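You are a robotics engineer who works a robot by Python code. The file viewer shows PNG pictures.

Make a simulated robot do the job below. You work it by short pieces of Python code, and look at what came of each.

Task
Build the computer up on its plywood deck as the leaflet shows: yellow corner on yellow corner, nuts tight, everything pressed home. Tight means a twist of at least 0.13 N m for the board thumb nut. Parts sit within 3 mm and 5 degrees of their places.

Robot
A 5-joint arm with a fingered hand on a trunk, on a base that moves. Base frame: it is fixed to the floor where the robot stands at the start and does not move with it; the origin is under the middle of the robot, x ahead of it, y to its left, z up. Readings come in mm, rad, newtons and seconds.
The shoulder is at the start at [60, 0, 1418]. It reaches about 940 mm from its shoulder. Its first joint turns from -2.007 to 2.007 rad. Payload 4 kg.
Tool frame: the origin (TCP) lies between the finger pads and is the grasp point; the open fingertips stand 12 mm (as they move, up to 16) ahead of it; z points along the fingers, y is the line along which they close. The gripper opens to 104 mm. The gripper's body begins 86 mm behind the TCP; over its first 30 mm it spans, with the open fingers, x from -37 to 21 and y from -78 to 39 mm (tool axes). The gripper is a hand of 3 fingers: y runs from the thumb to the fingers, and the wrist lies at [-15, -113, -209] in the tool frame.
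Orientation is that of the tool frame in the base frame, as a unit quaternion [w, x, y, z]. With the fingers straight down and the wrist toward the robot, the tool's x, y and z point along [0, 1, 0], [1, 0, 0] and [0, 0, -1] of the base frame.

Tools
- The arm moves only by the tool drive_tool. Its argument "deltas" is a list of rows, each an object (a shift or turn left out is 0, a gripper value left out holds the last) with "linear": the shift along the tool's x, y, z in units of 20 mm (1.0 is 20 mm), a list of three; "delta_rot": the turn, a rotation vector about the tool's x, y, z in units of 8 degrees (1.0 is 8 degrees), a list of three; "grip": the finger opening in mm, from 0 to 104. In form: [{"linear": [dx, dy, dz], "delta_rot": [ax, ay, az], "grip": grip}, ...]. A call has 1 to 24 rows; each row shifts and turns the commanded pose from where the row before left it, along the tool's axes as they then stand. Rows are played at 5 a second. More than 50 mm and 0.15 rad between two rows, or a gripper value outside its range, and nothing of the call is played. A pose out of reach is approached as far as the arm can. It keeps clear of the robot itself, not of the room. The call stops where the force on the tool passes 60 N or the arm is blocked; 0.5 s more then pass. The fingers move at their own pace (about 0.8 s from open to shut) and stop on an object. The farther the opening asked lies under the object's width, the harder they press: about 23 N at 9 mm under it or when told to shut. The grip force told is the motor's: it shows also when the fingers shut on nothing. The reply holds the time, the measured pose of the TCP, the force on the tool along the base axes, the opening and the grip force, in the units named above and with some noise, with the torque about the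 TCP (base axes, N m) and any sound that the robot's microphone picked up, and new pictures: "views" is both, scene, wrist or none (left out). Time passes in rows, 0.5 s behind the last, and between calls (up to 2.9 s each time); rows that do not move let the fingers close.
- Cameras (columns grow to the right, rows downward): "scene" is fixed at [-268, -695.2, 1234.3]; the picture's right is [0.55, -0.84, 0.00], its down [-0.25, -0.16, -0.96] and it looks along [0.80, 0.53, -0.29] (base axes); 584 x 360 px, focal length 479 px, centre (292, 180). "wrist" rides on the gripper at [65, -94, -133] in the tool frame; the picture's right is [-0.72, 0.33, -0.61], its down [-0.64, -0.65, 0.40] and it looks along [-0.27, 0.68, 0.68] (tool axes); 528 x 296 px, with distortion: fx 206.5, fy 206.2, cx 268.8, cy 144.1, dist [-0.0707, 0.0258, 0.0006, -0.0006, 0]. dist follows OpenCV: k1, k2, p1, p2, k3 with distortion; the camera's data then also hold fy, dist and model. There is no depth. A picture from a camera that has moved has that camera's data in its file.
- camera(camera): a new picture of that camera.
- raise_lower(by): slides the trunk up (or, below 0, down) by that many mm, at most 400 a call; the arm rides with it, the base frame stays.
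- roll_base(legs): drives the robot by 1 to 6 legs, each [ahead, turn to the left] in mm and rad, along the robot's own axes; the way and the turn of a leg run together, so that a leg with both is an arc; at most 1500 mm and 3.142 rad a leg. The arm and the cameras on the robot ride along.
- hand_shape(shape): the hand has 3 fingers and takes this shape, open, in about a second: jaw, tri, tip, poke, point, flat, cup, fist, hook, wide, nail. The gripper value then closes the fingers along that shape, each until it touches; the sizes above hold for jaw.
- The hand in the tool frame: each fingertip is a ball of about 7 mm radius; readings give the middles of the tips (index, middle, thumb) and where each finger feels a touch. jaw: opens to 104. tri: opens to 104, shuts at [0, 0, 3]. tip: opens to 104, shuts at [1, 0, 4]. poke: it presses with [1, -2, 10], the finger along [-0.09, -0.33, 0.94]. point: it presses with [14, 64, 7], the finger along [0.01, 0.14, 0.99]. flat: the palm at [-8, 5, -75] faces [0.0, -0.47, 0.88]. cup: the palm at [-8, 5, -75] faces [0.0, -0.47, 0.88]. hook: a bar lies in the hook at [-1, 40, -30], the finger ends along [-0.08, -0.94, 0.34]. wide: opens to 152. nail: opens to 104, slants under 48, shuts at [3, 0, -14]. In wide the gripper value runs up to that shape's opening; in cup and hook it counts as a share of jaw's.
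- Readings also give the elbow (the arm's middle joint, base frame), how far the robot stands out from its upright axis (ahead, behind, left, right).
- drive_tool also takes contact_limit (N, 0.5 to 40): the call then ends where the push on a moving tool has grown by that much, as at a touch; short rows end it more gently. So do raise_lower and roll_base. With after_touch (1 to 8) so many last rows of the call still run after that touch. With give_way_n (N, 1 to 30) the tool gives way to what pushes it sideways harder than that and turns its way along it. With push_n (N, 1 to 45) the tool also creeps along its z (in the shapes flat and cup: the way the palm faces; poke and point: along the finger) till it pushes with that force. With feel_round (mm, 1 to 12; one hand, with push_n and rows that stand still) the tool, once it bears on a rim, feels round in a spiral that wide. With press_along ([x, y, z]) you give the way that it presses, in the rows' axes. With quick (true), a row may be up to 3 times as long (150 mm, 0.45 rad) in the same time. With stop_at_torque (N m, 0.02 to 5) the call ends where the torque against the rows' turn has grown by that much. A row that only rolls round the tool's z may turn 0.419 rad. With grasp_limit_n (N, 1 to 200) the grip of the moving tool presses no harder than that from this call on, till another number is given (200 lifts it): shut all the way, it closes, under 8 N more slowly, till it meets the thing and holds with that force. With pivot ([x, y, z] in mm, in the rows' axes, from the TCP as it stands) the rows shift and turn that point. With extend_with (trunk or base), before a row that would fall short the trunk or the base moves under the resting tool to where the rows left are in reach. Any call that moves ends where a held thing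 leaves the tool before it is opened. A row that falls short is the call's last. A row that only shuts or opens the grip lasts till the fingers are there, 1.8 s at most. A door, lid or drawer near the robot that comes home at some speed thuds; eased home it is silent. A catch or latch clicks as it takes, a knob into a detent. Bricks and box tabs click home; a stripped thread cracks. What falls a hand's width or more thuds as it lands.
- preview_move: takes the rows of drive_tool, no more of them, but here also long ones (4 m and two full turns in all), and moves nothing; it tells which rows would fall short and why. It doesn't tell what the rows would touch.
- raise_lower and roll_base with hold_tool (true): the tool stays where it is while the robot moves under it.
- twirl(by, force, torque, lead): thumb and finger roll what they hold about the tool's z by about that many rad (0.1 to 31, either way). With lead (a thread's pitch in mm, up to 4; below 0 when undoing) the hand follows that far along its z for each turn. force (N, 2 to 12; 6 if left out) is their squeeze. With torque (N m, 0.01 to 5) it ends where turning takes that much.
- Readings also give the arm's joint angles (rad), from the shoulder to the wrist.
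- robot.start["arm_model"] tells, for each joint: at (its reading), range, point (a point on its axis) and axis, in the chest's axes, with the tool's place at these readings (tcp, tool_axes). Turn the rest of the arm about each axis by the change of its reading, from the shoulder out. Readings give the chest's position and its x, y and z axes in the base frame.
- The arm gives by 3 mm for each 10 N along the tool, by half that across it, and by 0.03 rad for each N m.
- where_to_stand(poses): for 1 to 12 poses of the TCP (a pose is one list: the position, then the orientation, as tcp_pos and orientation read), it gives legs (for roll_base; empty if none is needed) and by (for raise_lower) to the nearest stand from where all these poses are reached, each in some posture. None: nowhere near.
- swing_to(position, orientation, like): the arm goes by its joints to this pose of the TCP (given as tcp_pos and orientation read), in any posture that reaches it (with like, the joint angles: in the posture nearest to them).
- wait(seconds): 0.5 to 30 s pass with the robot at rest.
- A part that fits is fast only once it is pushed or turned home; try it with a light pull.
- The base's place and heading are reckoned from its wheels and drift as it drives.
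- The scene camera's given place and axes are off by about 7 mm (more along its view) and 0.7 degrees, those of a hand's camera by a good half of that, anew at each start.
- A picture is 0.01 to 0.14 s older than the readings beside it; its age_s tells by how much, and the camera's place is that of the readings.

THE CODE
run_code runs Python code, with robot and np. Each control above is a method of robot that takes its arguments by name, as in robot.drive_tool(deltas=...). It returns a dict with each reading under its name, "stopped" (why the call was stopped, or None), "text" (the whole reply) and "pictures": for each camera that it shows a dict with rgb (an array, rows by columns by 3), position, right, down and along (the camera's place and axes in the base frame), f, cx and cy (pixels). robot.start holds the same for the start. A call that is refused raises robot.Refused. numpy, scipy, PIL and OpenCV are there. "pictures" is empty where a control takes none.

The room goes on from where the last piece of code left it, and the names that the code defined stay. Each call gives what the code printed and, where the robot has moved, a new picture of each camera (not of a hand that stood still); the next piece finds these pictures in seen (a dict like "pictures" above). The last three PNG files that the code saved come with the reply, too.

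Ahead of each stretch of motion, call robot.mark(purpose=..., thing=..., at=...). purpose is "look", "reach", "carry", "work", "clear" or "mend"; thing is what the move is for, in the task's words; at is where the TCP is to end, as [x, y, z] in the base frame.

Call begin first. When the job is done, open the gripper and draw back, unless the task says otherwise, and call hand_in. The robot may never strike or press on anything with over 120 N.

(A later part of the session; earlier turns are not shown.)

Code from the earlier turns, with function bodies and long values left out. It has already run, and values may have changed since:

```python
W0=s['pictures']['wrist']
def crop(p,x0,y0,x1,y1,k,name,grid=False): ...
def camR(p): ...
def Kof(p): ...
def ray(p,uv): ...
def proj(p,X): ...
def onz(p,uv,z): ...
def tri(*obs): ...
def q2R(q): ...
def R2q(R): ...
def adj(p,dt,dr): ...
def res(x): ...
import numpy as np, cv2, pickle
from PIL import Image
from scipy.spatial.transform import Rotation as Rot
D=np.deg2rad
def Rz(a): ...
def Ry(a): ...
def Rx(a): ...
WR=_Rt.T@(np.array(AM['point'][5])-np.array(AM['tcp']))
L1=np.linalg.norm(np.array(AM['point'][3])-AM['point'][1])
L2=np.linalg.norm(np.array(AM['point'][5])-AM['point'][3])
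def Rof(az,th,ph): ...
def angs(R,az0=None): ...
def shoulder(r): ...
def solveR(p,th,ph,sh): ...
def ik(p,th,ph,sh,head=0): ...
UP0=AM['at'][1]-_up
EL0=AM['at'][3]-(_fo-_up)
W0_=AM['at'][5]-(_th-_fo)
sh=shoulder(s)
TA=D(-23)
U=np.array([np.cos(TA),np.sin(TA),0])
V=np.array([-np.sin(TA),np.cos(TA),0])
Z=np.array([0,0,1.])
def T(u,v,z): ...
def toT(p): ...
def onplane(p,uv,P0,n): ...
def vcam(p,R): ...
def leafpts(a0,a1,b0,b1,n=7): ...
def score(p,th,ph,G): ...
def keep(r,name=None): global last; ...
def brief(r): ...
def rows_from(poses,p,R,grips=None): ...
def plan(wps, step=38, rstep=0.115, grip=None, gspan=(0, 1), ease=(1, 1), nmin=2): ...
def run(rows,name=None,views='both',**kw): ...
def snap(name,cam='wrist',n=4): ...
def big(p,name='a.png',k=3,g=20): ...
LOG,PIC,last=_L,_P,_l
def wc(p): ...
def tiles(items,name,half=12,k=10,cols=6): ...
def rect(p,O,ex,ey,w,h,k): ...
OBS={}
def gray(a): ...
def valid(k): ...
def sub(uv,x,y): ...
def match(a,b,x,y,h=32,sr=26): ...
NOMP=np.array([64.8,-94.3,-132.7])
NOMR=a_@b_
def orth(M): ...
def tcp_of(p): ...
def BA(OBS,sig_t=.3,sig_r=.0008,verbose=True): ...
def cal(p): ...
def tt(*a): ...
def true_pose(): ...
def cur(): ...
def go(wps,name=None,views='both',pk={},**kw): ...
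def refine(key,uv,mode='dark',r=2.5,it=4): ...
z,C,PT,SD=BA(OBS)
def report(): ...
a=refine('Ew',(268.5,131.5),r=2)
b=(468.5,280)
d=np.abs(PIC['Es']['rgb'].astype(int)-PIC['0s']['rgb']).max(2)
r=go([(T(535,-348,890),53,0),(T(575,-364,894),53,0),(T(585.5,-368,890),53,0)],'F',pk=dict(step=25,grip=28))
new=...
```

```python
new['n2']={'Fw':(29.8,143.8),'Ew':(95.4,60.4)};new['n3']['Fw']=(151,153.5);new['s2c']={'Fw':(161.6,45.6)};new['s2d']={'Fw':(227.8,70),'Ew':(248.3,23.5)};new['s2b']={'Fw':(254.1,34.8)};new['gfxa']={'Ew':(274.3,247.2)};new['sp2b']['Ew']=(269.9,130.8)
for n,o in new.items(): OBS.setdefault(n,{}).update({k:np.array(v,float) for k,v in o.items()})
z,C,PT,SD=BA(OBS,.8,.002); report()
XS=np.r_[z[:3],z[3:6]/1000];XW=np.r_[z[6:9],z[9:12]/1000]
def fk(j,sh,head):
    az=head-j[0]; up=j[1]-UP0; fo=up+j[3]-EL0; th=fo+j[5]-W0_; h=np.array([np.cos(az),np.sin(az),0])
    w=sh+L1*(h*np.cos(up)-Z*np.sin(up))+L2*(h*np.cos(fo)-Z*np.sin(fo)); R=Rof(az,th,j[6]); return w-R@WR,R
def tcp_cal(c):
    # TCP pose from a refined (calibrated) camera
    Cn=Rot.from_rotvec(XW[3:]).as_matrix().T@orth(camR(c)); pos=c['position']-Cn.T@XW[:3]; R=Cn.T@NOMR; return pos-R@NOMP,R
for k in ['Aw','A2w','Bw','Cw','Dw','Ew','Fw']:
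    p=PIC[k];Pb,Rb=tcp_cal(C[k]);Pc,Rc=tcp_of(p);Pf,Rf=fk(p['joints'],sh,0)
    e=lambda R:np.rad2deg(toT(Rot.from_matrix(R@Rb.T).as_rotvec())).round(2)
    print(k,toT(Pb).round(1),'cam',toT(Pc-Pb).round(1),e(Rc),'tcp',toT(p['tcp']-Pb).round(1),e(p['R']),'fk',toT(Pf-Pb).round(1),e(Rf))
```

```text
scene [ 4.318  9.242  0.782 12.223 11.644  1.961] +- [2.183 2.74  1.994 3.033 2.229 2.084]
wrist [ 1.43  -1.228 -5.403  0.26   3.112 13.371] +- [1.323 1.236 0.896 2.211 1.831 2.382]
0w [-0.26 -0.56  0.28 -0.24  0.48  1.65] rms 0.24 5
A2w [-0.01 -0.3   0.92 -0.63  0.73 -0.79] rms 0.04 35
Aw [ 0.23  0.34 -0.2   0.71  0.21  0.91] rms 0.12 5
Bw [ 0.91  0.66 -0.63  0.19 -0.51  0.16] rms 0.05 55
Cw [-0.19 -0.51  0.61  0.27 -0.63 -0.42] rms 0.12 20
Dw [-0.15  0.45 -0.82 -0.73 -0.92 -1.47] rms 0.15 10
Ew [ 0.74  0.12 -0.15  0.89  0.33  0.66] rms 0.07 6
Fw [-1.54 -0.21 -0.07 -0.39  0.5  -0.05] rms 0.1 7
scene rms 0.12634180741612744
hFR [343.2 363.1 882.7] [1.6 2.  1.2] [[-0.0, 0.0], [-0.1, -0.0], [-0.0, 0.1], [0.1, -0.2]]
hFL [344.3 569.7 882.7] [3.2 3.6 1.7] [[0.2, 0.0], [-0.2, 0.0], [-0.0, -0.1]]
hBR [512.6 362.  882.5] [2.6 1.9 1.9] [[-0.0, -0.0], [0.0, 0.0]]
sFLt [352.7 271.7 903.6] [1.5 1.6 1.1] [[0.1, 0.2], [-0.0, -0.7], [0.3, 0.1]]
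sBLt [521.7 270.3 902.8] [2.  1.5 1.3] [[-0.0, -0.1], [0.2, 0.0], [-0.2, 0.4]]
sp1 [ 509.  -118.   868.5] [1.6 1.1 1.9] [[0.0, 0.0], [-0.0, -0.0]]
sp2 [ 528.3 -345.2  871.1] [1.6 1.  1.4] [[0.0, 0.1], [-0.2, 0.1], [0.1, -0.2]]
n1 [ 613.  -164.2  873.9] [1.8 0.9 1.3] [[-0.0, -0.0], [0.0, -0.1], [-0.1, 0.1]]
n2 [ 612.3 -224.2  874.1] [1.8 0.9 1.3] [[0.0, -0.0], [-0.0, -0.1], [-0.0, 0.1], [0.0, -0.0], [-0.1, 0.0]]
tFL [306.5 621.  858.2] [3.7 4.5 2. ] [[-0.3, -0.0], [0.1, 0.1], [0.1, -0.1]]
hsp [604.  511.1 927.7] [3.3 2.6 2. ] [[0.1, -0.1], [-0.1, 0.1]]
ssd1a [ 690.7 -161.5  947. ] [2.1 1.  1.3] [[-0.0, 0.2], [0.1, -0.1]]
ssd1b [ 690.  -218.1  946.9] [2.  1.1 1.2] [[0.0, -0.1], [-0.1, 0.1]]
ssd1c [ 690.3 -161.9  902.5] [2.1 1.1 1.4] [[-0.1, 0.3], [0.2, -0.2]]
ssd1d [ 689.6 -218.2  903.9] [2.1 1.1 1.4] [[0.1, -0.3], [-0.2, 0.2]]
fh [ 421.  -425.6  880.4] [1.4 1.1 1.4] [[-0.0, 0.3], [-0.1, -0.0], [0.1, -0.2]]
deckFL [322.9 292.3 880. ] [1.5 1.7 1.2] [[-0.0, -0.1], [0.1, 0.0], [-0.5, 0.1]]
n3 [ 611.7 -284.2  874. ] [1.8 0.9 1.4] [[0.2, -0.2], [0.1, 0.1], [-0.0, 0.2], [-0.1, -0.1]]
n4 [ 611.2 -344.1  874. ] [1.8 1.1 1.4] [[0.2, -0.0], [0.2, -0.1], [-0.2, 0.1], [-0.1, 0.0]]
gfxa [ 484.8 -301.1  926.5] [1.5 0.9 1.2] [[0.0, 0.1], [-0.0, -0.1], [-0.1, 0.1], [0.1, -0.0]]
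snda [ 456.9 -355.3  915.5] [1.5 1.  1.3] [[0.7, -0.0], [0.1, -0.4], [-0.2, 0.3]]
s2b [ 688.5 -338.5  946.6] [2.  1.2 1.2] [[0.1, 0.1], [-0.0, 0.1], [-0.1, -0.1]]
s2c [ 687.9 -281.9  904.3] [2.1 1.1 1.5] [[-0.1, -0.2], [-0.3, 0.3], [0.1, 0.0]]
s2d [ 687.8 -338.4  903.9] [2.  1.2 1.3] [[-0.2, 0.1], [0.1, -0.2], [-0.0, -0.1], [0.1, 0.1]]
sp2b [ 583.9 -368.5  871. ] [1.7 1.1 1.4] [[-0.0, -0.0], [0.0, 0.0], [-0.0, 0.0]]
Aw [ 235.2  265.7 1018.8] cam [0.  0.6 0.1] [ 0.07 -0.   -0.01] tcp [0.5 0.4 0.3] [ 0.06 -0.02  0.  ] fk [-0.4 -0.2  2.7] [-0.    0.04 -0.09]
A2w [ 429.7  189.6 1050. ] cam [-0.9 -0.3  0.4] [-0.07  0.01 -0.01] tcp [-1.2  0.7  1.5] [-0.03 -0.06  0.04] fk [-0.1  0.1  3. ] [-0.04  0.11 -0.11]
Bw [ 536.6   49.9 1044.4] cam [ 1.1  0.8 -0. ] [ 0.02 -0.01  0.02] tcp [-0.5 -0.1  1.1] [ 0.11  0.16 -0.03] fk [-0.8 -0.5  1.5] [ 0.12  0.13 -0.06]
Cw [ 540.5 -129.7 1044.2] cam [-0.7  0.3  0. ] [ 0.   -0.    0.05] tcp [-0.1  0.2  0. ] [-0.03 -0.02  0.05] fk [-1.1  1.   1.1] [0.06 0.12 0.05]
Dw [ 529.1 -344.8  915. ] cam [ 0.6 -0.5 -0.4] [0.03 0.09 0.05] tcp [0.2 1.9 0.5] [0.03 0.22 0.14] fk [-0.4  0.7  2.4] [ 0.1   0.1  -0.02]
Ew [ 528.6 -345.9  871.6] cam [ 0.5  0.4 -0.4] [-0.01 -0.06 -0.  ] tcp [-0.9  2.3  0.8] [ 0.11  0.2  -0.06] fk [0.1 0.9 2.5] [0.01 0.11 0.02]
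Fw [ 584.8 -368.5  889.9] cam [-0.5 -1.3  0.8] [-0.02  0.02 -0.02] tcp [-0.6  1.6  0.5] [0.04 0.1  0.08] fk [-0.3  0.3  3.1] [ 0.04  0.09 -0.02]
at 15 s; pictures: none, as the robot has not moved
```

```python
lib3=r'''
def head_of(r): a=r['chest axes'][0]; return np.arctan2(a[1],a[0])
def meas(r):
    global FKB
    p=robot.camera(camera='wrist')['pictures']['wrist']; Pc,Rc=tcp_of(p)
    Pf,Rf=fk(r['joint angles'],shoulder(r),head_of(r)); Pm=(Pc+np.array(r['tcp_pos']))/2
    FKB=FKB+0.2*((Pf-Pm)-FKB)
    Rm=orth(Rc*0.5+Rf*0.25+q2R(r['orientation'])*0.25)
    return 0.55*Pm+0.45*(Pf-FKB),Rm
def sync(r=None):
    global EST
    EST=meas(r or last); return EST
def cur():
    return EST[0].copy(),EST[1].copy(),angs(EST[1],head_of(last)-last['joint angles'][0])
def cam_at(P,R):
    q={k:W0[k] for k in('f','fy','cx','cy','dist')}; q['position']=np.array(P)+R@NOMP; q['right'],q['down'],q['along']=NOMR@R.T
    return adj(q,XW[:3],XW[3:])
def apply_rows(P,R,rows):
    for d in rows:
        P=P+R@(np.array(d.get('linear',[0,0,0]))*20); R=R@Rot.from_rotvec(np.array(d.get('delta_rot',[0,0,0]))*D(8)).as_matrix()
    return P,R
def run(rows,name=None,views='none',K=0.35,quiet=False,**kw):
    global EST,ACT
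    for i in range(0,len(rows),24):
        r=robot.drive_tool(deltas=rows[i:i+24],views='none',**kw); keep(r)
        if r['stopped']: break
    Pp,Rp=apply_rows(*EST,rows); Pm,Rm=meas(r)
    odd=r['stopped'] or 'out of reach' in r['text'] or any(k in kw for k in('push_n','give_way_n','feel_round'))
    if odd: EST=(Pm,Rm); ACT=EST
    else:
        EST=(Pp+K*(Pm-Pp),orth(Rp+K*0.6*(Rm-Rp))); ACT=EST if K>0 else (Pm,Rm)
    if not quiet:
        brief(r); print('   rows',len(rows),'est',toW(ACT[0]).round(1),'meas-cmd',toT(Pm-Pp).round(1),np.rad2deg(toT(Rot.from_matrix(Rm@Rp.T).as_rotvec())).round(2),'tips',r['fingertips'])
    if name: look(name)
    return r
def go(wps,name=None,pk={},**kw):
    rows,poses=plan(wps,**pk); return run(rows,name,**kw)
def look(name):
    for c in ('wrist','scene'):
        p=snap(name,c); p['est']=ACT; p['reg']=REG.copy()
def W(u,v,z):
    # world (table frame) -> present base frame
    return Rz(REG[2])@T(u,v,z)+np.r_[REG[:2],0]
def toW(p,reg=None):
    g=REG if reg is None else reg
    return toT((np.array(p)-np.r_[g[:2],0])@Rz(g[2]))
TM=np.array([U,V,Z])
def wcam(k):
    # calibrated camera in the table frame
    p=PIC[k] if isinstance(k,str) else k
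    if 'fix' in p: return p['fix']
    if p['cam']=='scene': c=adj(p,XS[:3],XS[3:]); g=np.zeros(3)
    else: c=cam_at(*p['est']); g=p['reg']
    q=dict(c); q['position']=toW(c['position'],g); q['right'],q['down'],q['along']=camR(c)@Rz(g[2])@TM.T; q['rgb']=p['rgb']; return q
def intool(k):
    return cam_at(np.zeros(3),np.eye(3))
def brief(r):
    R=q2R(r['orientation']); a=np.rad2deg(angs(R,head_of(r)-r['joint angles'][0]))
    print('t',r['time_s'],'az,th,ph',(a-[np.rad2deg(TA+REG[2]),0,0]).round(1),'F',toT(r['force']).round(1),'M',toT(r['moment']).round(3),'gap',r['finger_gap'],'gf',r['grip_force'],'STOP' if r['stopped'] else '')
    known=('time_s','tcp_pos','orientation','force:','moment:','finger_gap','grip_force','shape','fingertips:','joint angles','elbow','trunk travel','robot x','stands out','chest','joints allow')
    for l in r['text'].split('\n'):
        if not l.startswith(known): print('   |',l)
def grip(g,n=0,name=None,**kw):
    return run([{'grip':float(g)}]+[{}]*n,name,**kw)
'''
REG=np.zeros(3); FKB=T(-0.3,0.1,2.3)
exec(lib3)
EST=ACT=tcp_cal(C['Fw'])
LM={n:toT(PT[n]) for n in PT}
for k in C:
    if k[-1]=='w':
        q=dict(C[k]); q['position']=toT(q['position']); q['right'],q['down'],q['along']=camR(C[k])@TM.T; PIC[k]['fix']=q
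r=go([(W(584,-368.3,872.3),53,0)],pk=dict(step=9))
r=grip(0,1,'G',grasp_limit_n=8)
crop(PIC['Gw'],220,150,310,220,10,'a.png',10);crop(PIC['Gs'],440,250,500,300,14,'b.png',10)
```

```text
t 16.0 az,th,ph [-37.8  53.2   0.2] F [-0.1  1.3  0.6] M [-0.012  0.028  0.01 ] gap 27.5 gf 0.1 
   rows 4 est [ 584.1 -368.3  872.2] meas-cmd [ 0.2 -0.  -0.3] [ 0.24 -0.01 -0.22] tips [[0.3, 21.5, 3.9], [-9.1, -4.0, -47.4], [0.0, -20.8, 2.9]]
t 17.9 az,th,ph [-37.8  53.1   0.2] F [-0.3 -0.4 -0.4] M [-0.023  0.055  0.01 ] gap 10.8 gf 7.8 
   | mean force: [0.02, 0.0, 0.01]
   | touch: [[1.2, 6.0, 2.9], -, [0.3, -7.5, 2.6]]
   rows 2 est [ 584.2 -368.4  872.2] meas-cmd [ 0.3 -0.2  0.1] [ 0.16 -0.08 -0.18] tips [[1.4, 10.0, 4.6], [-8.6, -3.0, -53.8], [1.6, -11.4, 2.5]]
at 18 s; pictures: scene, wrist, a.png, b.png
```

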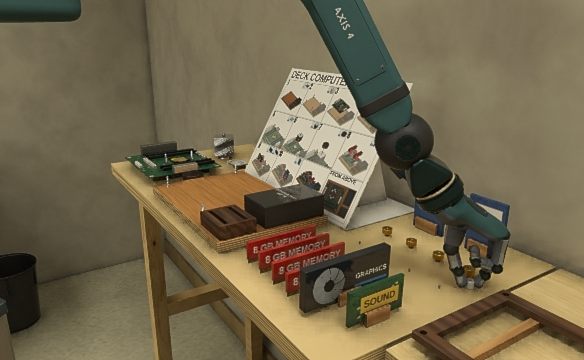

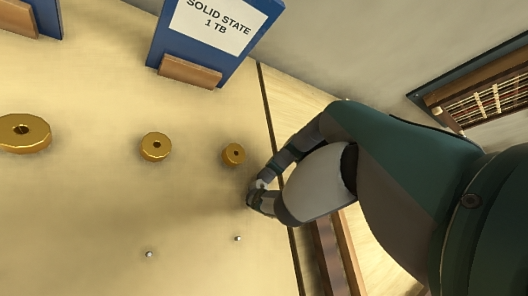

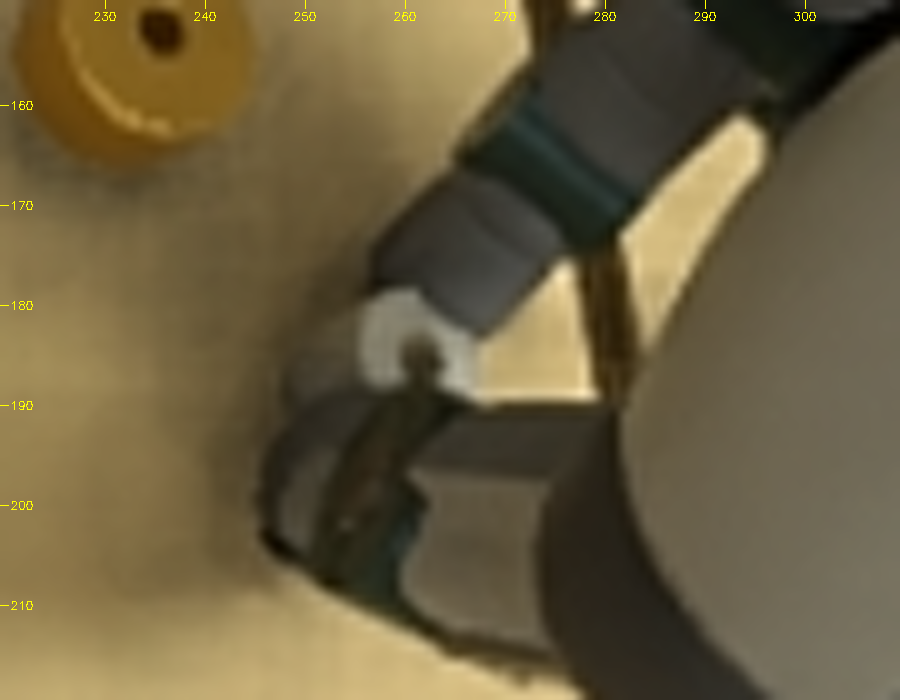

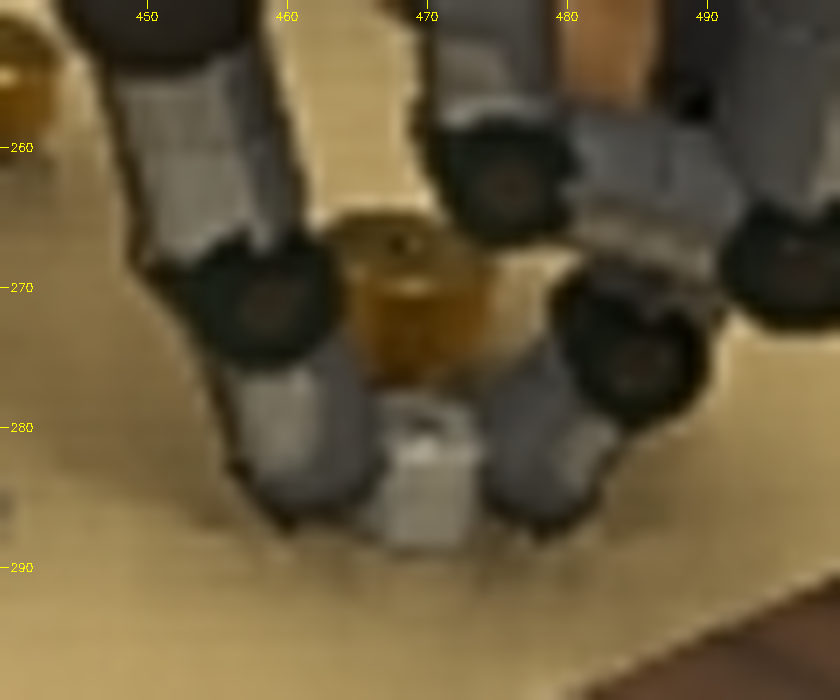

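```python
robot.mark(purpose='carry',thing='spacer',at=list(W(521.5,63,894)))
r=go([(W(583,-366,900),53,0),(W(555,-270,965),53,0),(W(525,-20,975),53,0),(W(521.5,63,945),53,0)],'H')
crop(PIC['Hw'],200,150,300,230,10,'a.png',10);crop(PIC['Hs'],240,130,320,200,12,'b.png',10)
```

```text
t 21.4 az,th,ph [ 3.1 53.1 -0.3] F [-0.3 -0.8 -0.3] M [ 0.026 -0.011  0.   ] gap 10.9 gf 9.1 
   | touch: [[1.4, 5.1, 2.8], -, [1.0, -7.5, 3.2]]
   rows 15 est [521.3  62.8 945. ] meas-cmd [-0.5 -0.4  0.1] [-0.22  0.12  0.26] tips [[1.4, 10.0, 4.6], [-8.4, -1.9, -58.9], [1.6, -11.4, 2.5]]
at 21 s; pictures: scene, wrist, a.png, b.png
```

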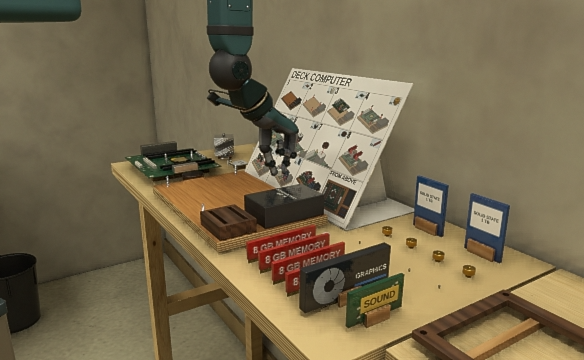

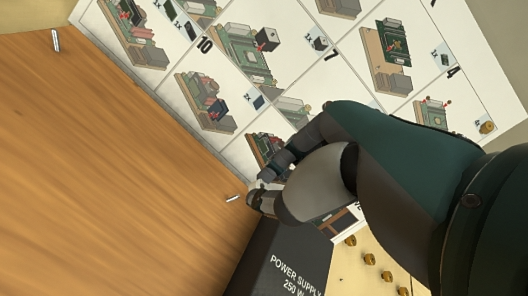

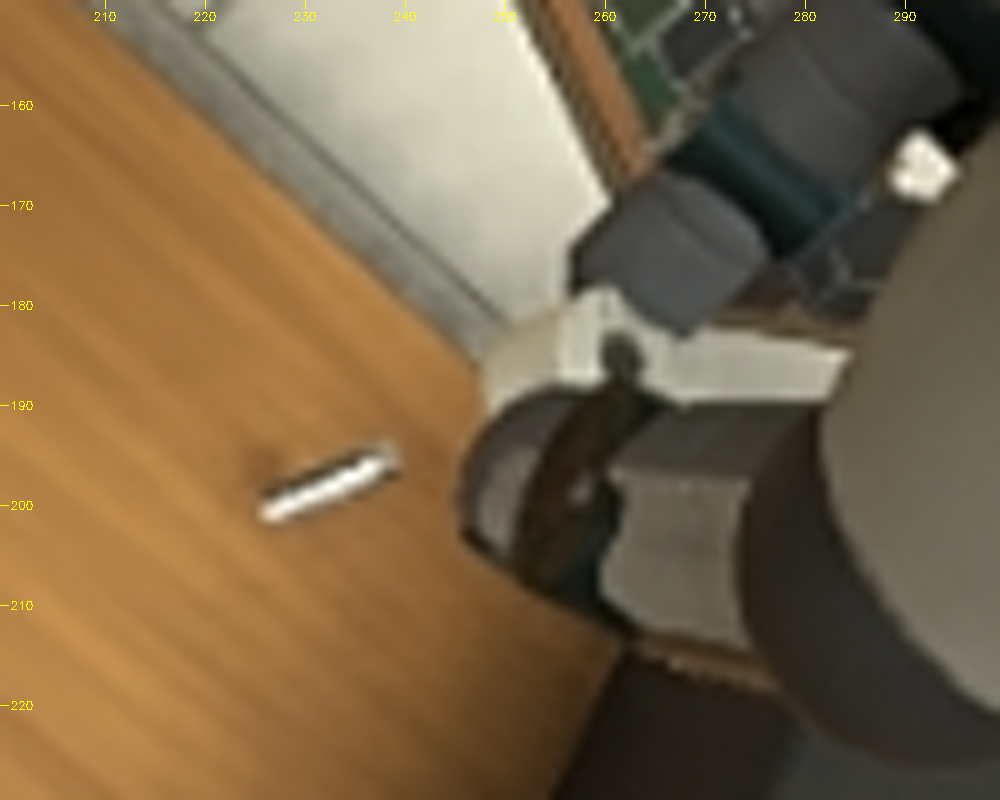

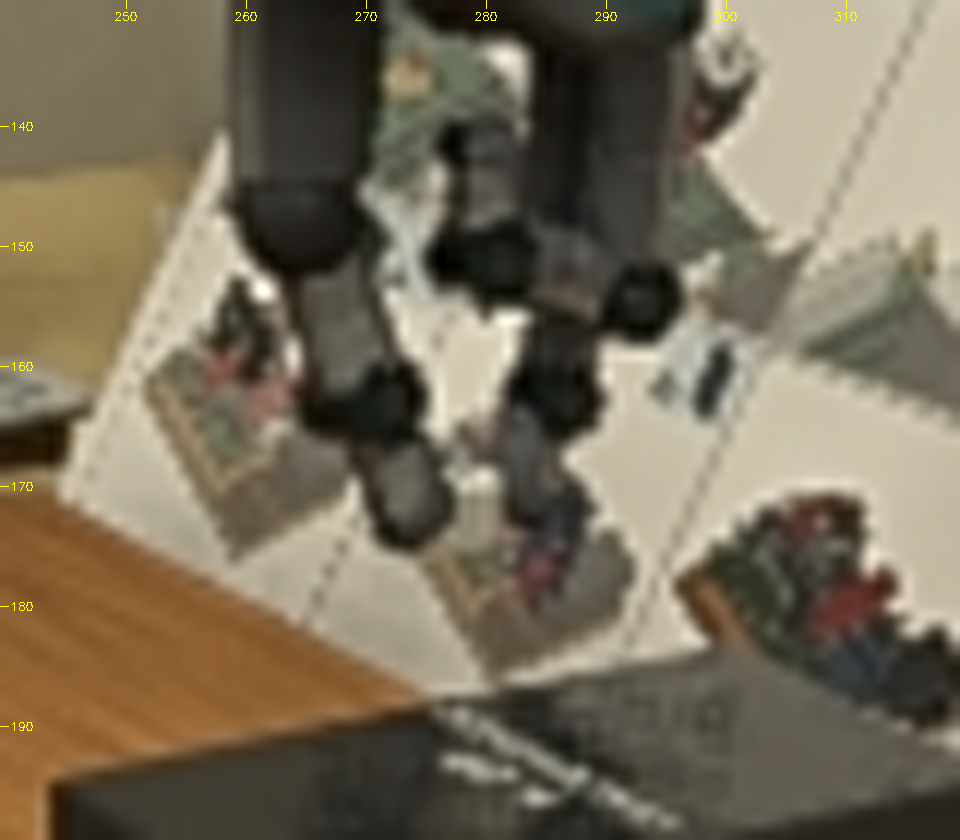

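```python
c=wcam('Hw'); CT=cam_at(np.zeros(3),np.eye(3))
tiles([('Hw',(238.3,195)),('Hw',(225.7,200.3)),('Hw',(53.5,30.3)),('Hw',(57,51.5)),('Bw',(225.7,277.7)),('Bw',(223.5,287.5)),('Hw',(261.7,185.6))],'a.png',half=9,k=12,cols=7)
print('top',onz(c,(238.3,195),903.3),'base',onz(c,(225.7,200.3),880))
print('BL',onz(c,(53.5,30.3),903.3),onz(c,(57,51.5),880),LM['sBLt'])
print(tri((c,(238.3,195)),(wcam('Bw'),(225.7,277.7))),tri((c,(225.7,200.3)),(wcam('Bw'),(223.5,287.5))))
print(tri((c,(53.5,30.3)),(wcam('A2w'),(205.6,160)),(wcam('0s'),(235,164.8))))
for zz in (0,.7,1.5): print('hole in tool',onz(CT,(261.7,185.6),zz))
print(tri((wcam('Gw'),(261.7,185.7)),(wcam('Gs'),(469.8,279.8))),toW(PIC['Gw']['est'][0]))
big(PIC['Hw'],'b.png')
```

```text
top [521.556  62.362 903.3  ] base [519.895  63.494 880.   ]
BL [522.884 270.628 903.3  ] [522.501 270.174 880.   ] [521.693 270.321 902.827]
(array([519.488,  63.476, 906.786]), [array([-0. ,  0.1]), array([-0.1, -0.1])]) (array([520.194,  62.617, 878.242]), [array([-0. ,  0.6]), array([-0.3, -0.4])])
(array([521.983, 270.082, 903.587]), [array([-0.7,  0.5]), array([ 0.3, -0.4]), array([-0. ,  0.1])])
hole in tool [ 0.241 -1.837  0.   ]
hole in tool [-0.093 -1.354  0.7  ]
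hole in tool [-0.475 -0.803  1.5  ]
(array([ 583.136, -367.595,  871.951]), [array([ 0.2, -0.3]), array([-0.2,  0.1])]) [ 584.17  -368.384  872.236]
at 21 s; pictures: a.png, b.png
```

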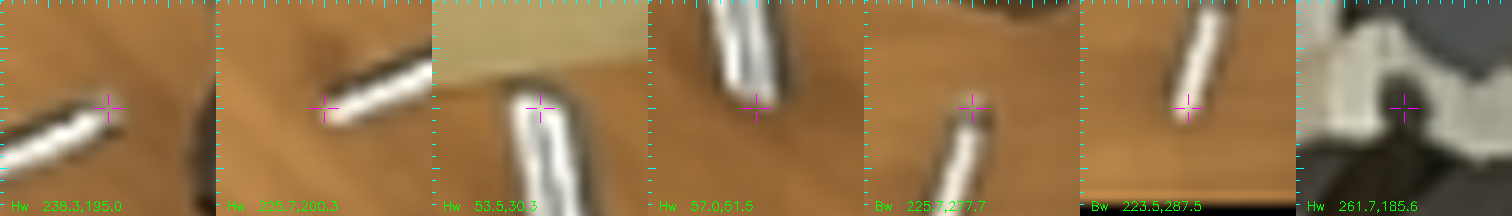

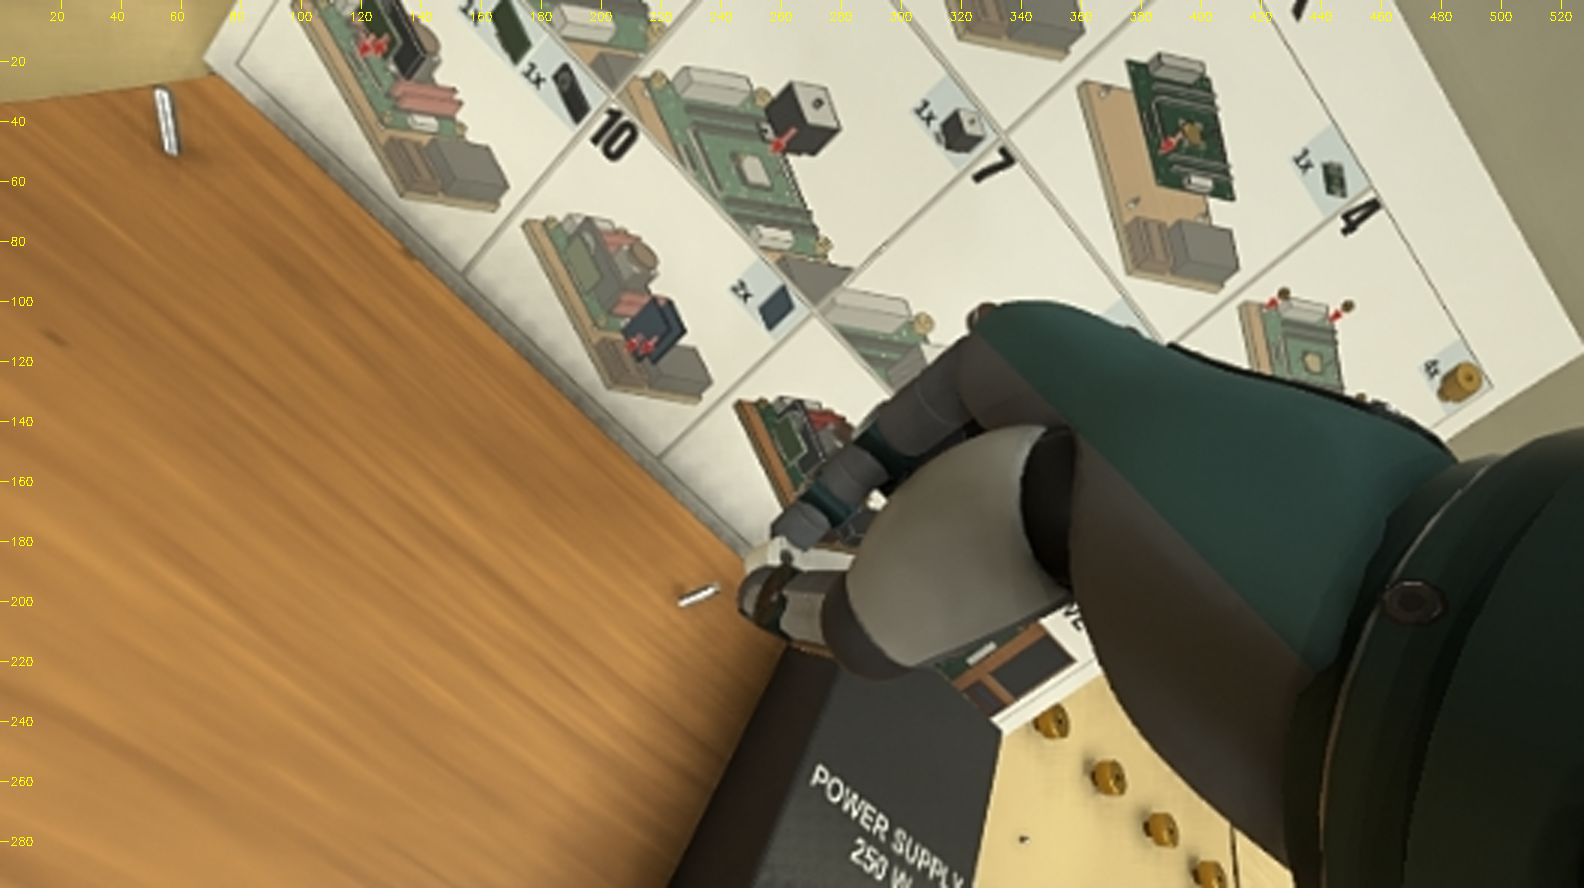

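```python
def tcp_for(target,off,th=53,ph=0):
    # TCP position (base) that puts the tool point off at the base point target
    p=np.array(target,float)
    for _ in range(3): R,_a=solveR(p,D(th),D(ph),shoulder(last)); p=np.array(target)-R@np.array(off)
    return p
off=[0.3,-1.3,12.8]
r=go([(tcp_for(W(520.6,63,909),off),53,0)],pk=dict(step=14))
r=go([(tcp_for(W(520.6,63,878.5),off),53,0)],'I',pk=dict(step=3.5),contact_limit=2.5)
crop(PIC['Iw'],220,150,310,220,10,'a.png',10)
```

```text
t 22.4 az,th,ph [ 3.1 53.2 -0.1] F [-1.4 -0.4  0.6] M [ 0.022 -0.001  0.01 ] gap 10.9 gf 7.7 
   | touch: [[0.7, 6.3, 3.0], -, [2.5, -7.1, 3.9]]
   rows 3 est [521.9  63.  921.9] meas-cmd [-0.2  0.6  0.4] [-0.1   0.14  0.22] tips [[1.4, 10.0, 4.6], [-8.4, -1.9, -58.9], [1.8, -11.3, 1.7]]
t 23.8 az,th,ph [ 3.1 53.2 -0.1] F [-0.1 -0.   1.1] M [ 0.015  0.017 -0.02 ] gap 10.9 gf 7.9 STOP
   | touch: [[0.1, 4.9, 2.7], -, [1.6, -6.3, 3.2]]
   | stopped in row 4: the force on the tool changed by as much as was asked; the commanded pose now lies on the row's line, as far along as the tool got
   rows 11 est [522.2  63.5 916.2] meas-cmd [ 0.3  0.7 24.9] [-0.08  0.15  0.18] tips [[1.4, 10.0, 4.6], [-8.4, -1.9, -58.9], [1.8, -11.3, 1.7]]
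at 24 s; pictures: scene, wrist, a.png
```

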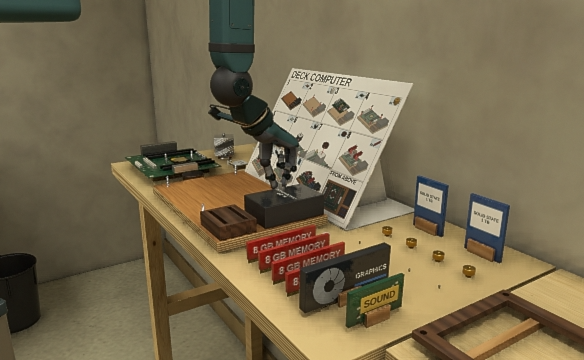

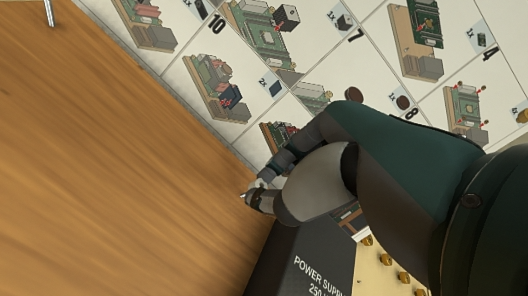

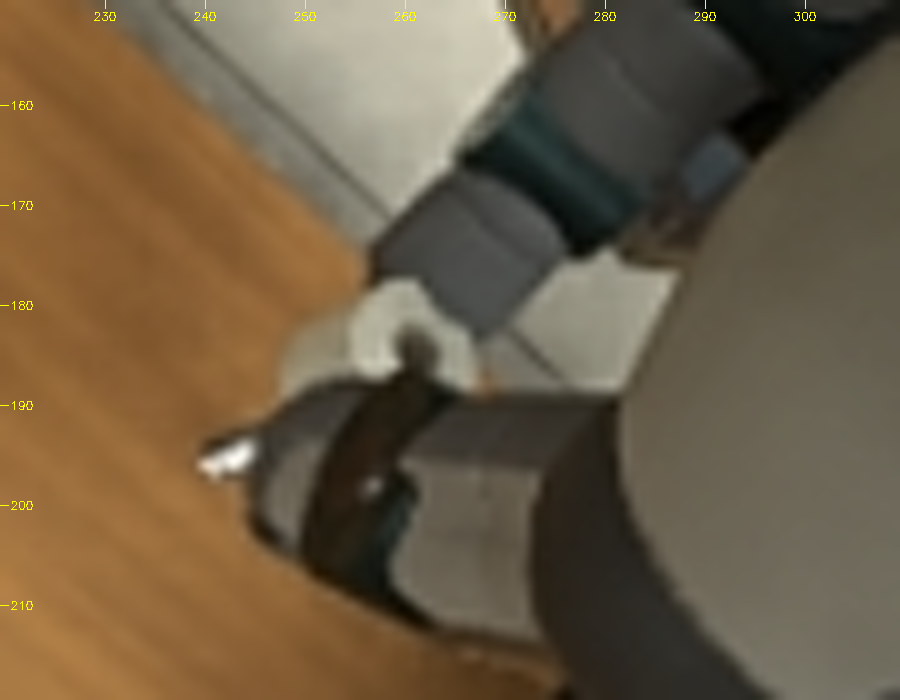

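```python
for zz in (35.5,36.7,38): print('stud base',zz,onz(CT,(239.8,195.3),zz))
for zz in (0,.7,1.5): print('hole in tool',onz(CT,(261,184.7),zz))
def circ(c,r,n=24): a=np.linspace(0,2*np.pi,n+1); return np.c_[c[0]+r*np.cos(a),c[1]+r*np.sin(a),np.full(n+1,c[2])]
def overlay(k,cam,lines,box,kk,name,grid=10):
    x0,y0,x1,y1=box; crop(PIC[k],x0,y0,x1,y1,kk,name,grid); im=np.array(Image.open(name))
    cols=[(255,0,255),(0,255,255),(255,255,0),(0,255,0),(255,80,80)]
    for i,L in enumerate(lines):
        col=cols[0]
        if isinstance(L,tuple): L,ci=L; col=cols[ci]
        L=np.array(L,float)
        if len(L)<12 and len(L)>1: L=np.concatenate([np.linspace(L[j],L[j+1],8) for j in range(len(L)-1)])
        uv=np.atleast_2d(proj(cam,L)); q=((uv-[x0,y0]+.5)*kk-.5)
        if len(q)==1: cv2.circle(im,tuple(q[0].round().astype(int)),3,col,1)
        else: cv2.polylines(im,[(q*16).round().astype(np.int32)],False,col,1,cv2.LINE_AA,4)
    Image.fromarray(im).save(name)
h=onz(CT,(261,184.7),.7); b=onz(CT,(239.8,195.3),36.7)
overlay('Iw',CT,[circ(h,6),circ(h,2.3),circ(h+[0,0,12],6),(circ(b,2),1),(circ(b-[0,0,24],2),1)],(230,165,280,205),20,'a.png')
h=onz(CT,(261.7,185.6),.7); b=onz(CT,(225.7,200.3),65.5)
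overlay('Hw',CT,[circ(h,6),circ(h,2.3),circ(h+[0,0,12],6),(circ(b,2),1),(circ(b-[0,0,24],2),1)],(218,165,280,205),20,'b.png');print(b)
```

```text
stud base 35.5 [ 0.319 -2.427 35.5  ]
stud base 36.7 [-0.136 -1.774 36.7  ]
stud base 38 [-0.629 -1.066 38.   ]
hole in tool [ 1.2  -1.58  0.  ]
hole in tool [ 0.87  -1.096  0.7  ]
hole in tool [ 0.494 -0.544  1.5  ]
[ 0.616 -1.158 65.5  ]
at 24 s; pictures: a.png, b.png
```

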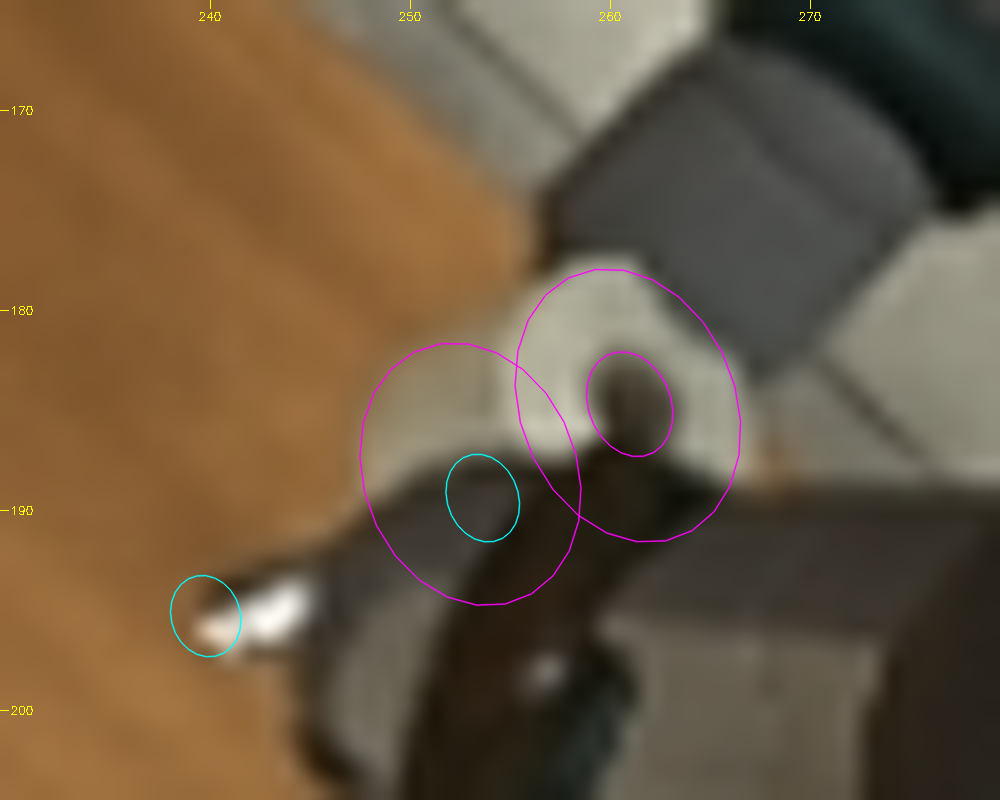

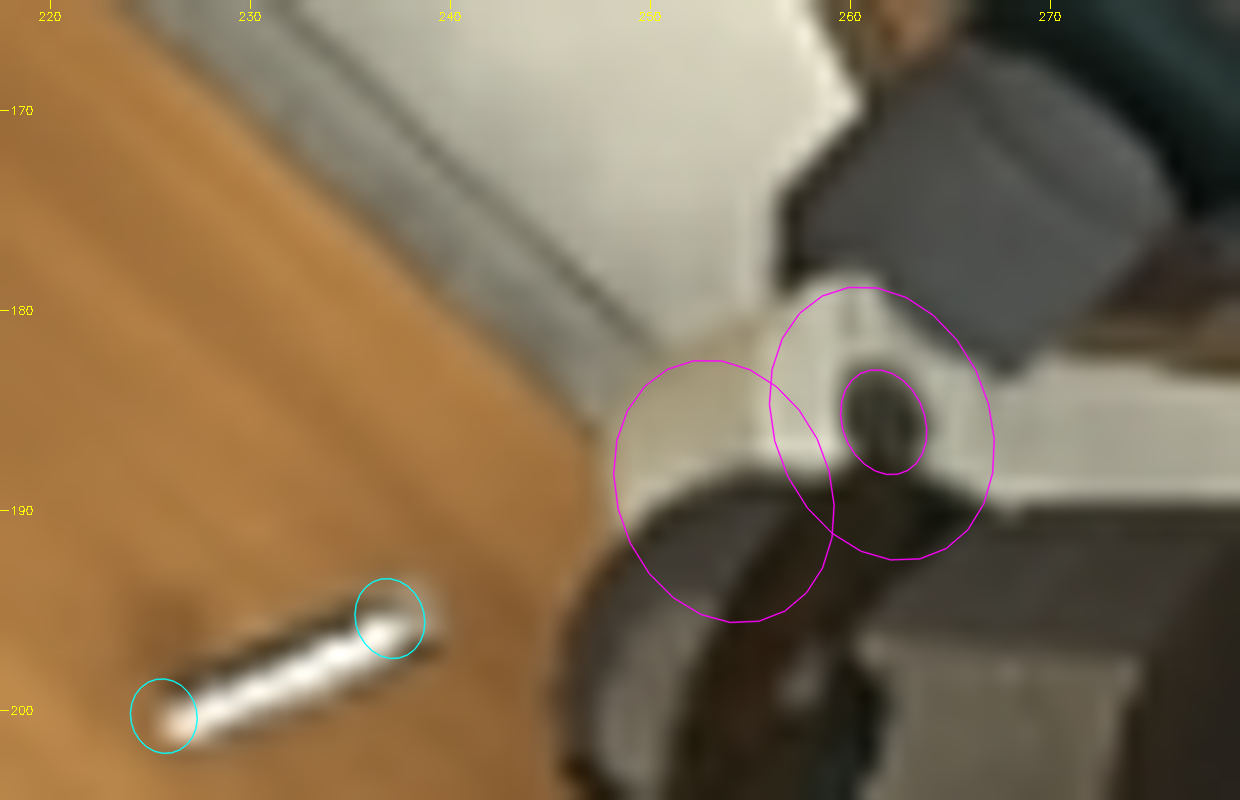

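```python
print(onz(CT,(241,194.9),36.7),onz(CT,(238,195.3),41.5),onz(CT,(226.8,199.9),65.5))
def rel(d,step=None,name=None,**kw):
    # straight shift d (table axes), keeping pitch and roll
    p,R,a=cur(); t=p+Rz(REG[2])@T(*d); pk=kw.pop('pk',{}); 
    if step: pk['step']=step
    return go([(t,np.rad2deg(a[1]),np.rad2deg(a[2]))],name,pk=pk,**kw)
p,R,a=cur(); q=p+R@[-2,0.2,0]
r=go([(p+R@[-1,.1,-1.5],53,0),(q+[0,0,.8],53,0),(q-[0,0,4],53,0),(q-[0,0,25.5],53,0)],'J',pk=dict(step=2.5),contact_limit=3)
crop(PIC['Jw'],220,150,310,220,10,'a.png',10)
```

```text
[-1.055 -0.628 36.7  ] [-0.254 -0.383 41.5  ] [-0.243 -0.032 65.5  ]
t 27.1 az,th,ph [ 2.8 52.9 -0.1] F [-0.1  0.3  1. ] M [ 0.017 -0.015  0.01 ] gap 11.1 gf 7.5 STOP
   | touch: [[0.8, 6.5, 3.8], -, [1.7, -6.5, 2.1]]
   | stopped in row 14: the force on the tool changed by as much as was asked; the commanded pose now lies on the row's line, as far along as the tool got
   rows 14 est [522.2  61.  893. ] meas-cmd [-0.3 -0.6  2.3] [-0.02 -0.05 -0.05] tips [[1.2, 9.7, 3.6], [-8.4, -1.9, -58.9], [1.6, -11.8, 2.4]]
at 27 s; pictures: scene, wrist, a.png
```

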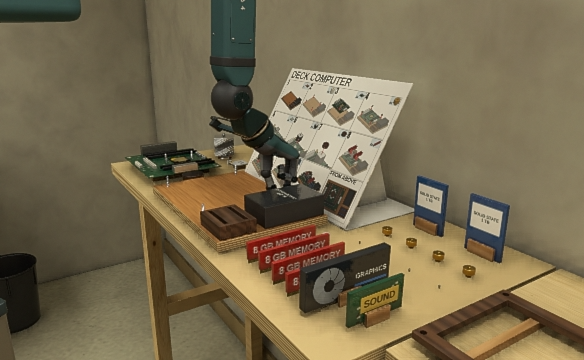

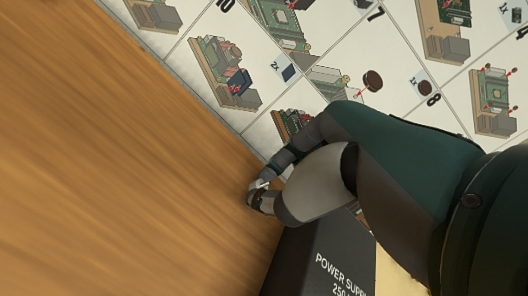

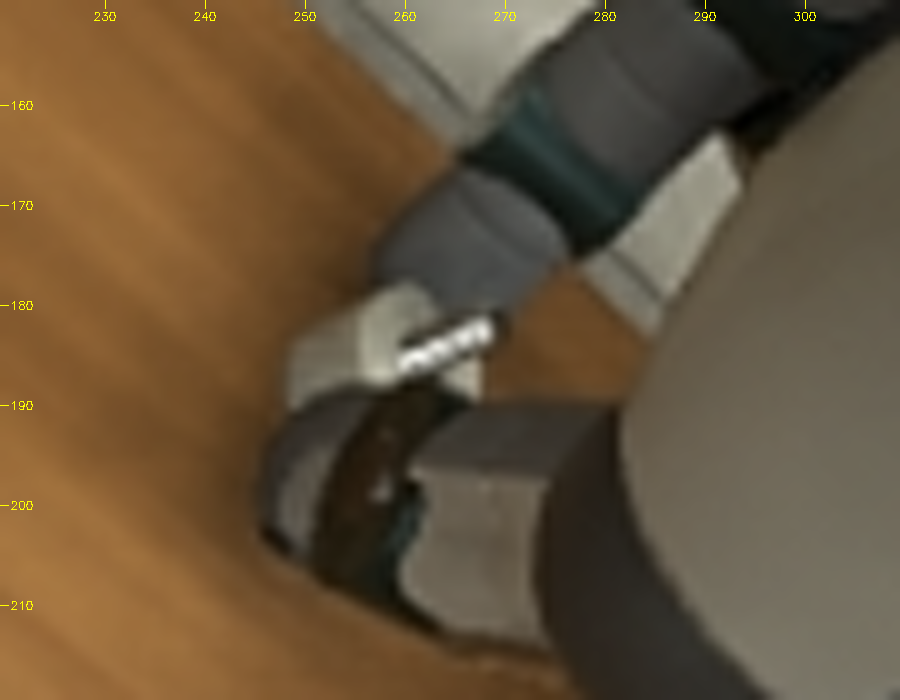

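```python
STUD={'BR':np.array([520.9,61.7])}
def thy(ph): return float(np.rad2deg(np.arctan(1.327*np.cos(D(ph)))))
robot.mark(purpose='clear',thing='spacer',at=list(W(522,61,945)))
r=grip(22,quiet=True)
robot.mark(purpose='reach',thing='spacer',at=list(W(510.5,-119,872)))
r=go([(W(522,61,925),53,0),(W(519,20,955),53,-3),(W(512,-80,955),52.3,-12),(W(510.5,-119,922),thy(-15),-15)],'K')
crop(PIC['Kw'],180,150,320,270,8,'a.png',10);crop(PIC['Ks'],270,140,390,260,9,'b.png',10)
```

```text
t 30.1 az,th,ph [-18.   52.1 -15. ] F [0.3 0.5 0.3] M [0.018 0.008 0.01 ] gap 25.6 gf 0.0 
   rows 8 est [ 509.8 -118.7  922. ] meas-cmd [-2.1  0.8 -0.1] [-0.03 -0.   -0.03] tips [[-0.2, 18.7, 4.1], [-10.5, -3.8, -46.7], [-0.1, -19.1, 1.7]]
at 30 s; pictures: scene, wrist, a.png, b.png
```

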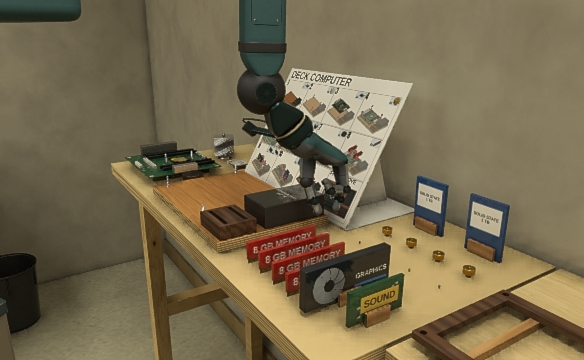

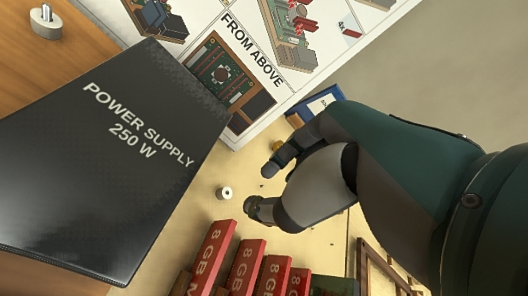

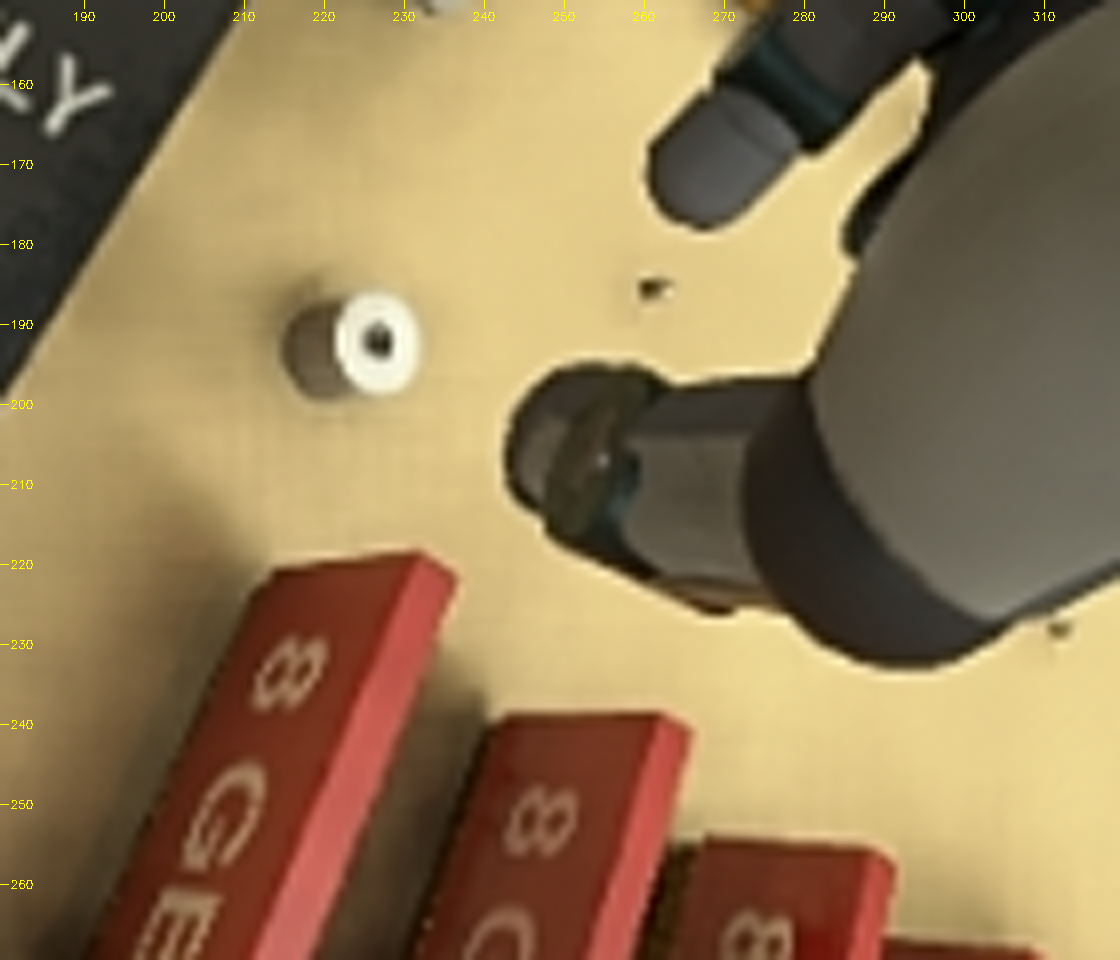

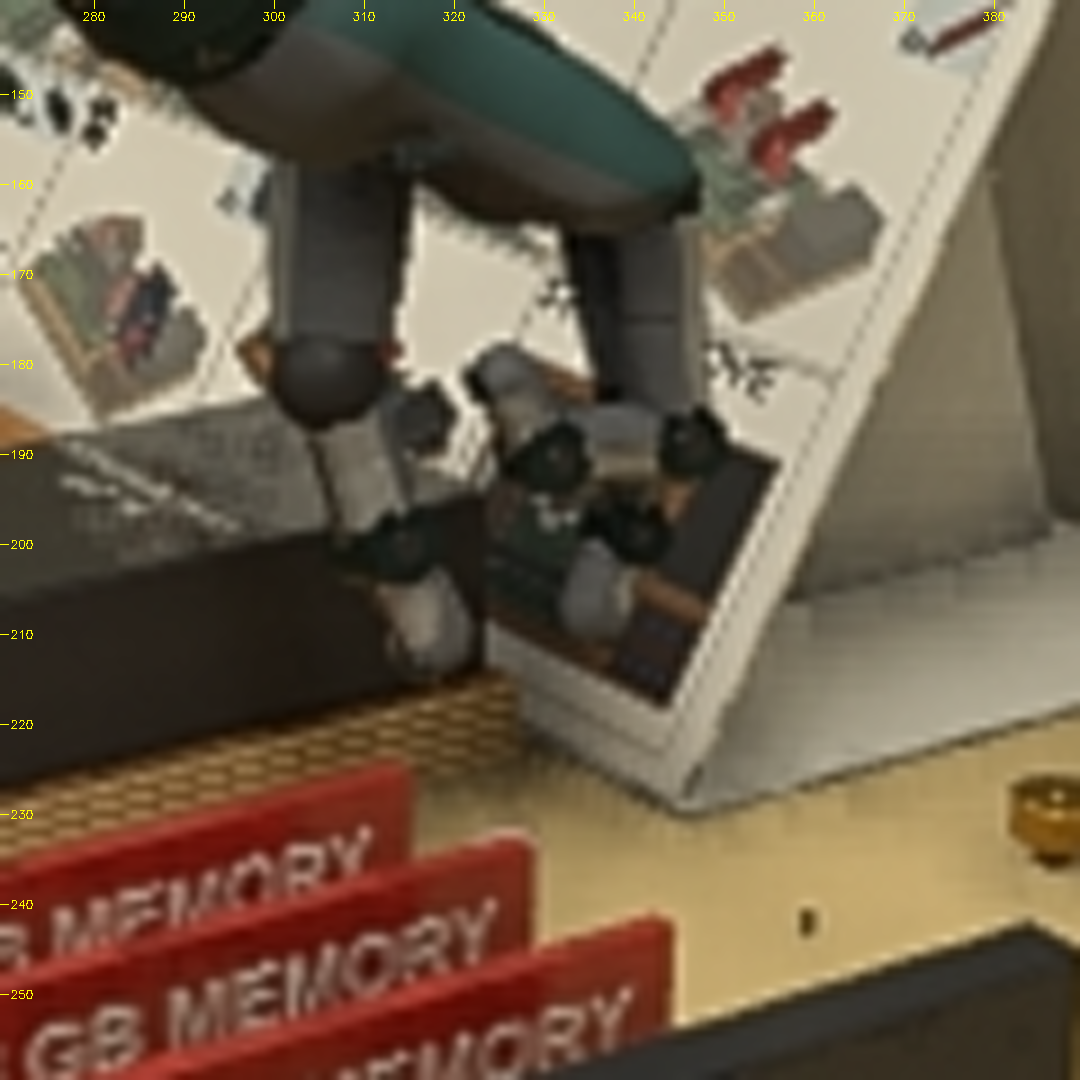

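```python
c=wcam('Kw'); a=refine('Kw',(226.8,192.2),r=2.5); sp=onz(c,a,871.3); print(a,sp)
print('mem corners',onz(c,(232,218.5),897),onz(c,(236.7,221.5),897),onz(c,(263.3,238.5),897),onz(c,(266,241),897))
ph=-15
tg=tcp_for(W(sp[0],sp[1],871.3),[0.5,-1.7,0.9],thy(ph),ph); print(toW(tg))
r=go([(tg+[0,0,28],thy(ph),ph)],pk=dict(step=14),quiet=True)
r=go([(tg,thy(ph),ph)],'L',pk=dict(step=5),contact_limit=2.5)
crop(PIC['Lw'],200,150,320,270,8,'a.png',10)
```

```text
[227.023 192.46 ] [ 508.964 -118.122  871.3  ]
mem corners [ 479.704 -118.957  897.   ] [ 479.755 -124.595  897.   ] [ 479.925 -159.965  897.   ] [ 479.304 -164.203  897.   ]
[ 510.618 -118.648  872.268]
t 33.6 az,th,ph [-18.2  52.1 -15.2] F [ 2.1  5.2 -0.2] M [-0.09   0.059 -0.15 ] gap 24.1 gf 0.2 STOP
   | touch: [-, -, [-5.8, -28.8, -14.7]]
   | stopped in row 8: the force on the tool changed by as much as was asked; the commanded pose now lies on the row's line, as far along as the tool got
   rows 8 est [ 511.  -119.9  873.7] meas-cmd [ 0.4 -1.2  1.4] [-0.06  0.03 -0.16] tips [[-0.2, 18.7, 4.1], [-10.5, -3.8, -46.7], [2.3, -17.6, 3.3]]
at 34 s; pictures: scene, wrist, a.png
```

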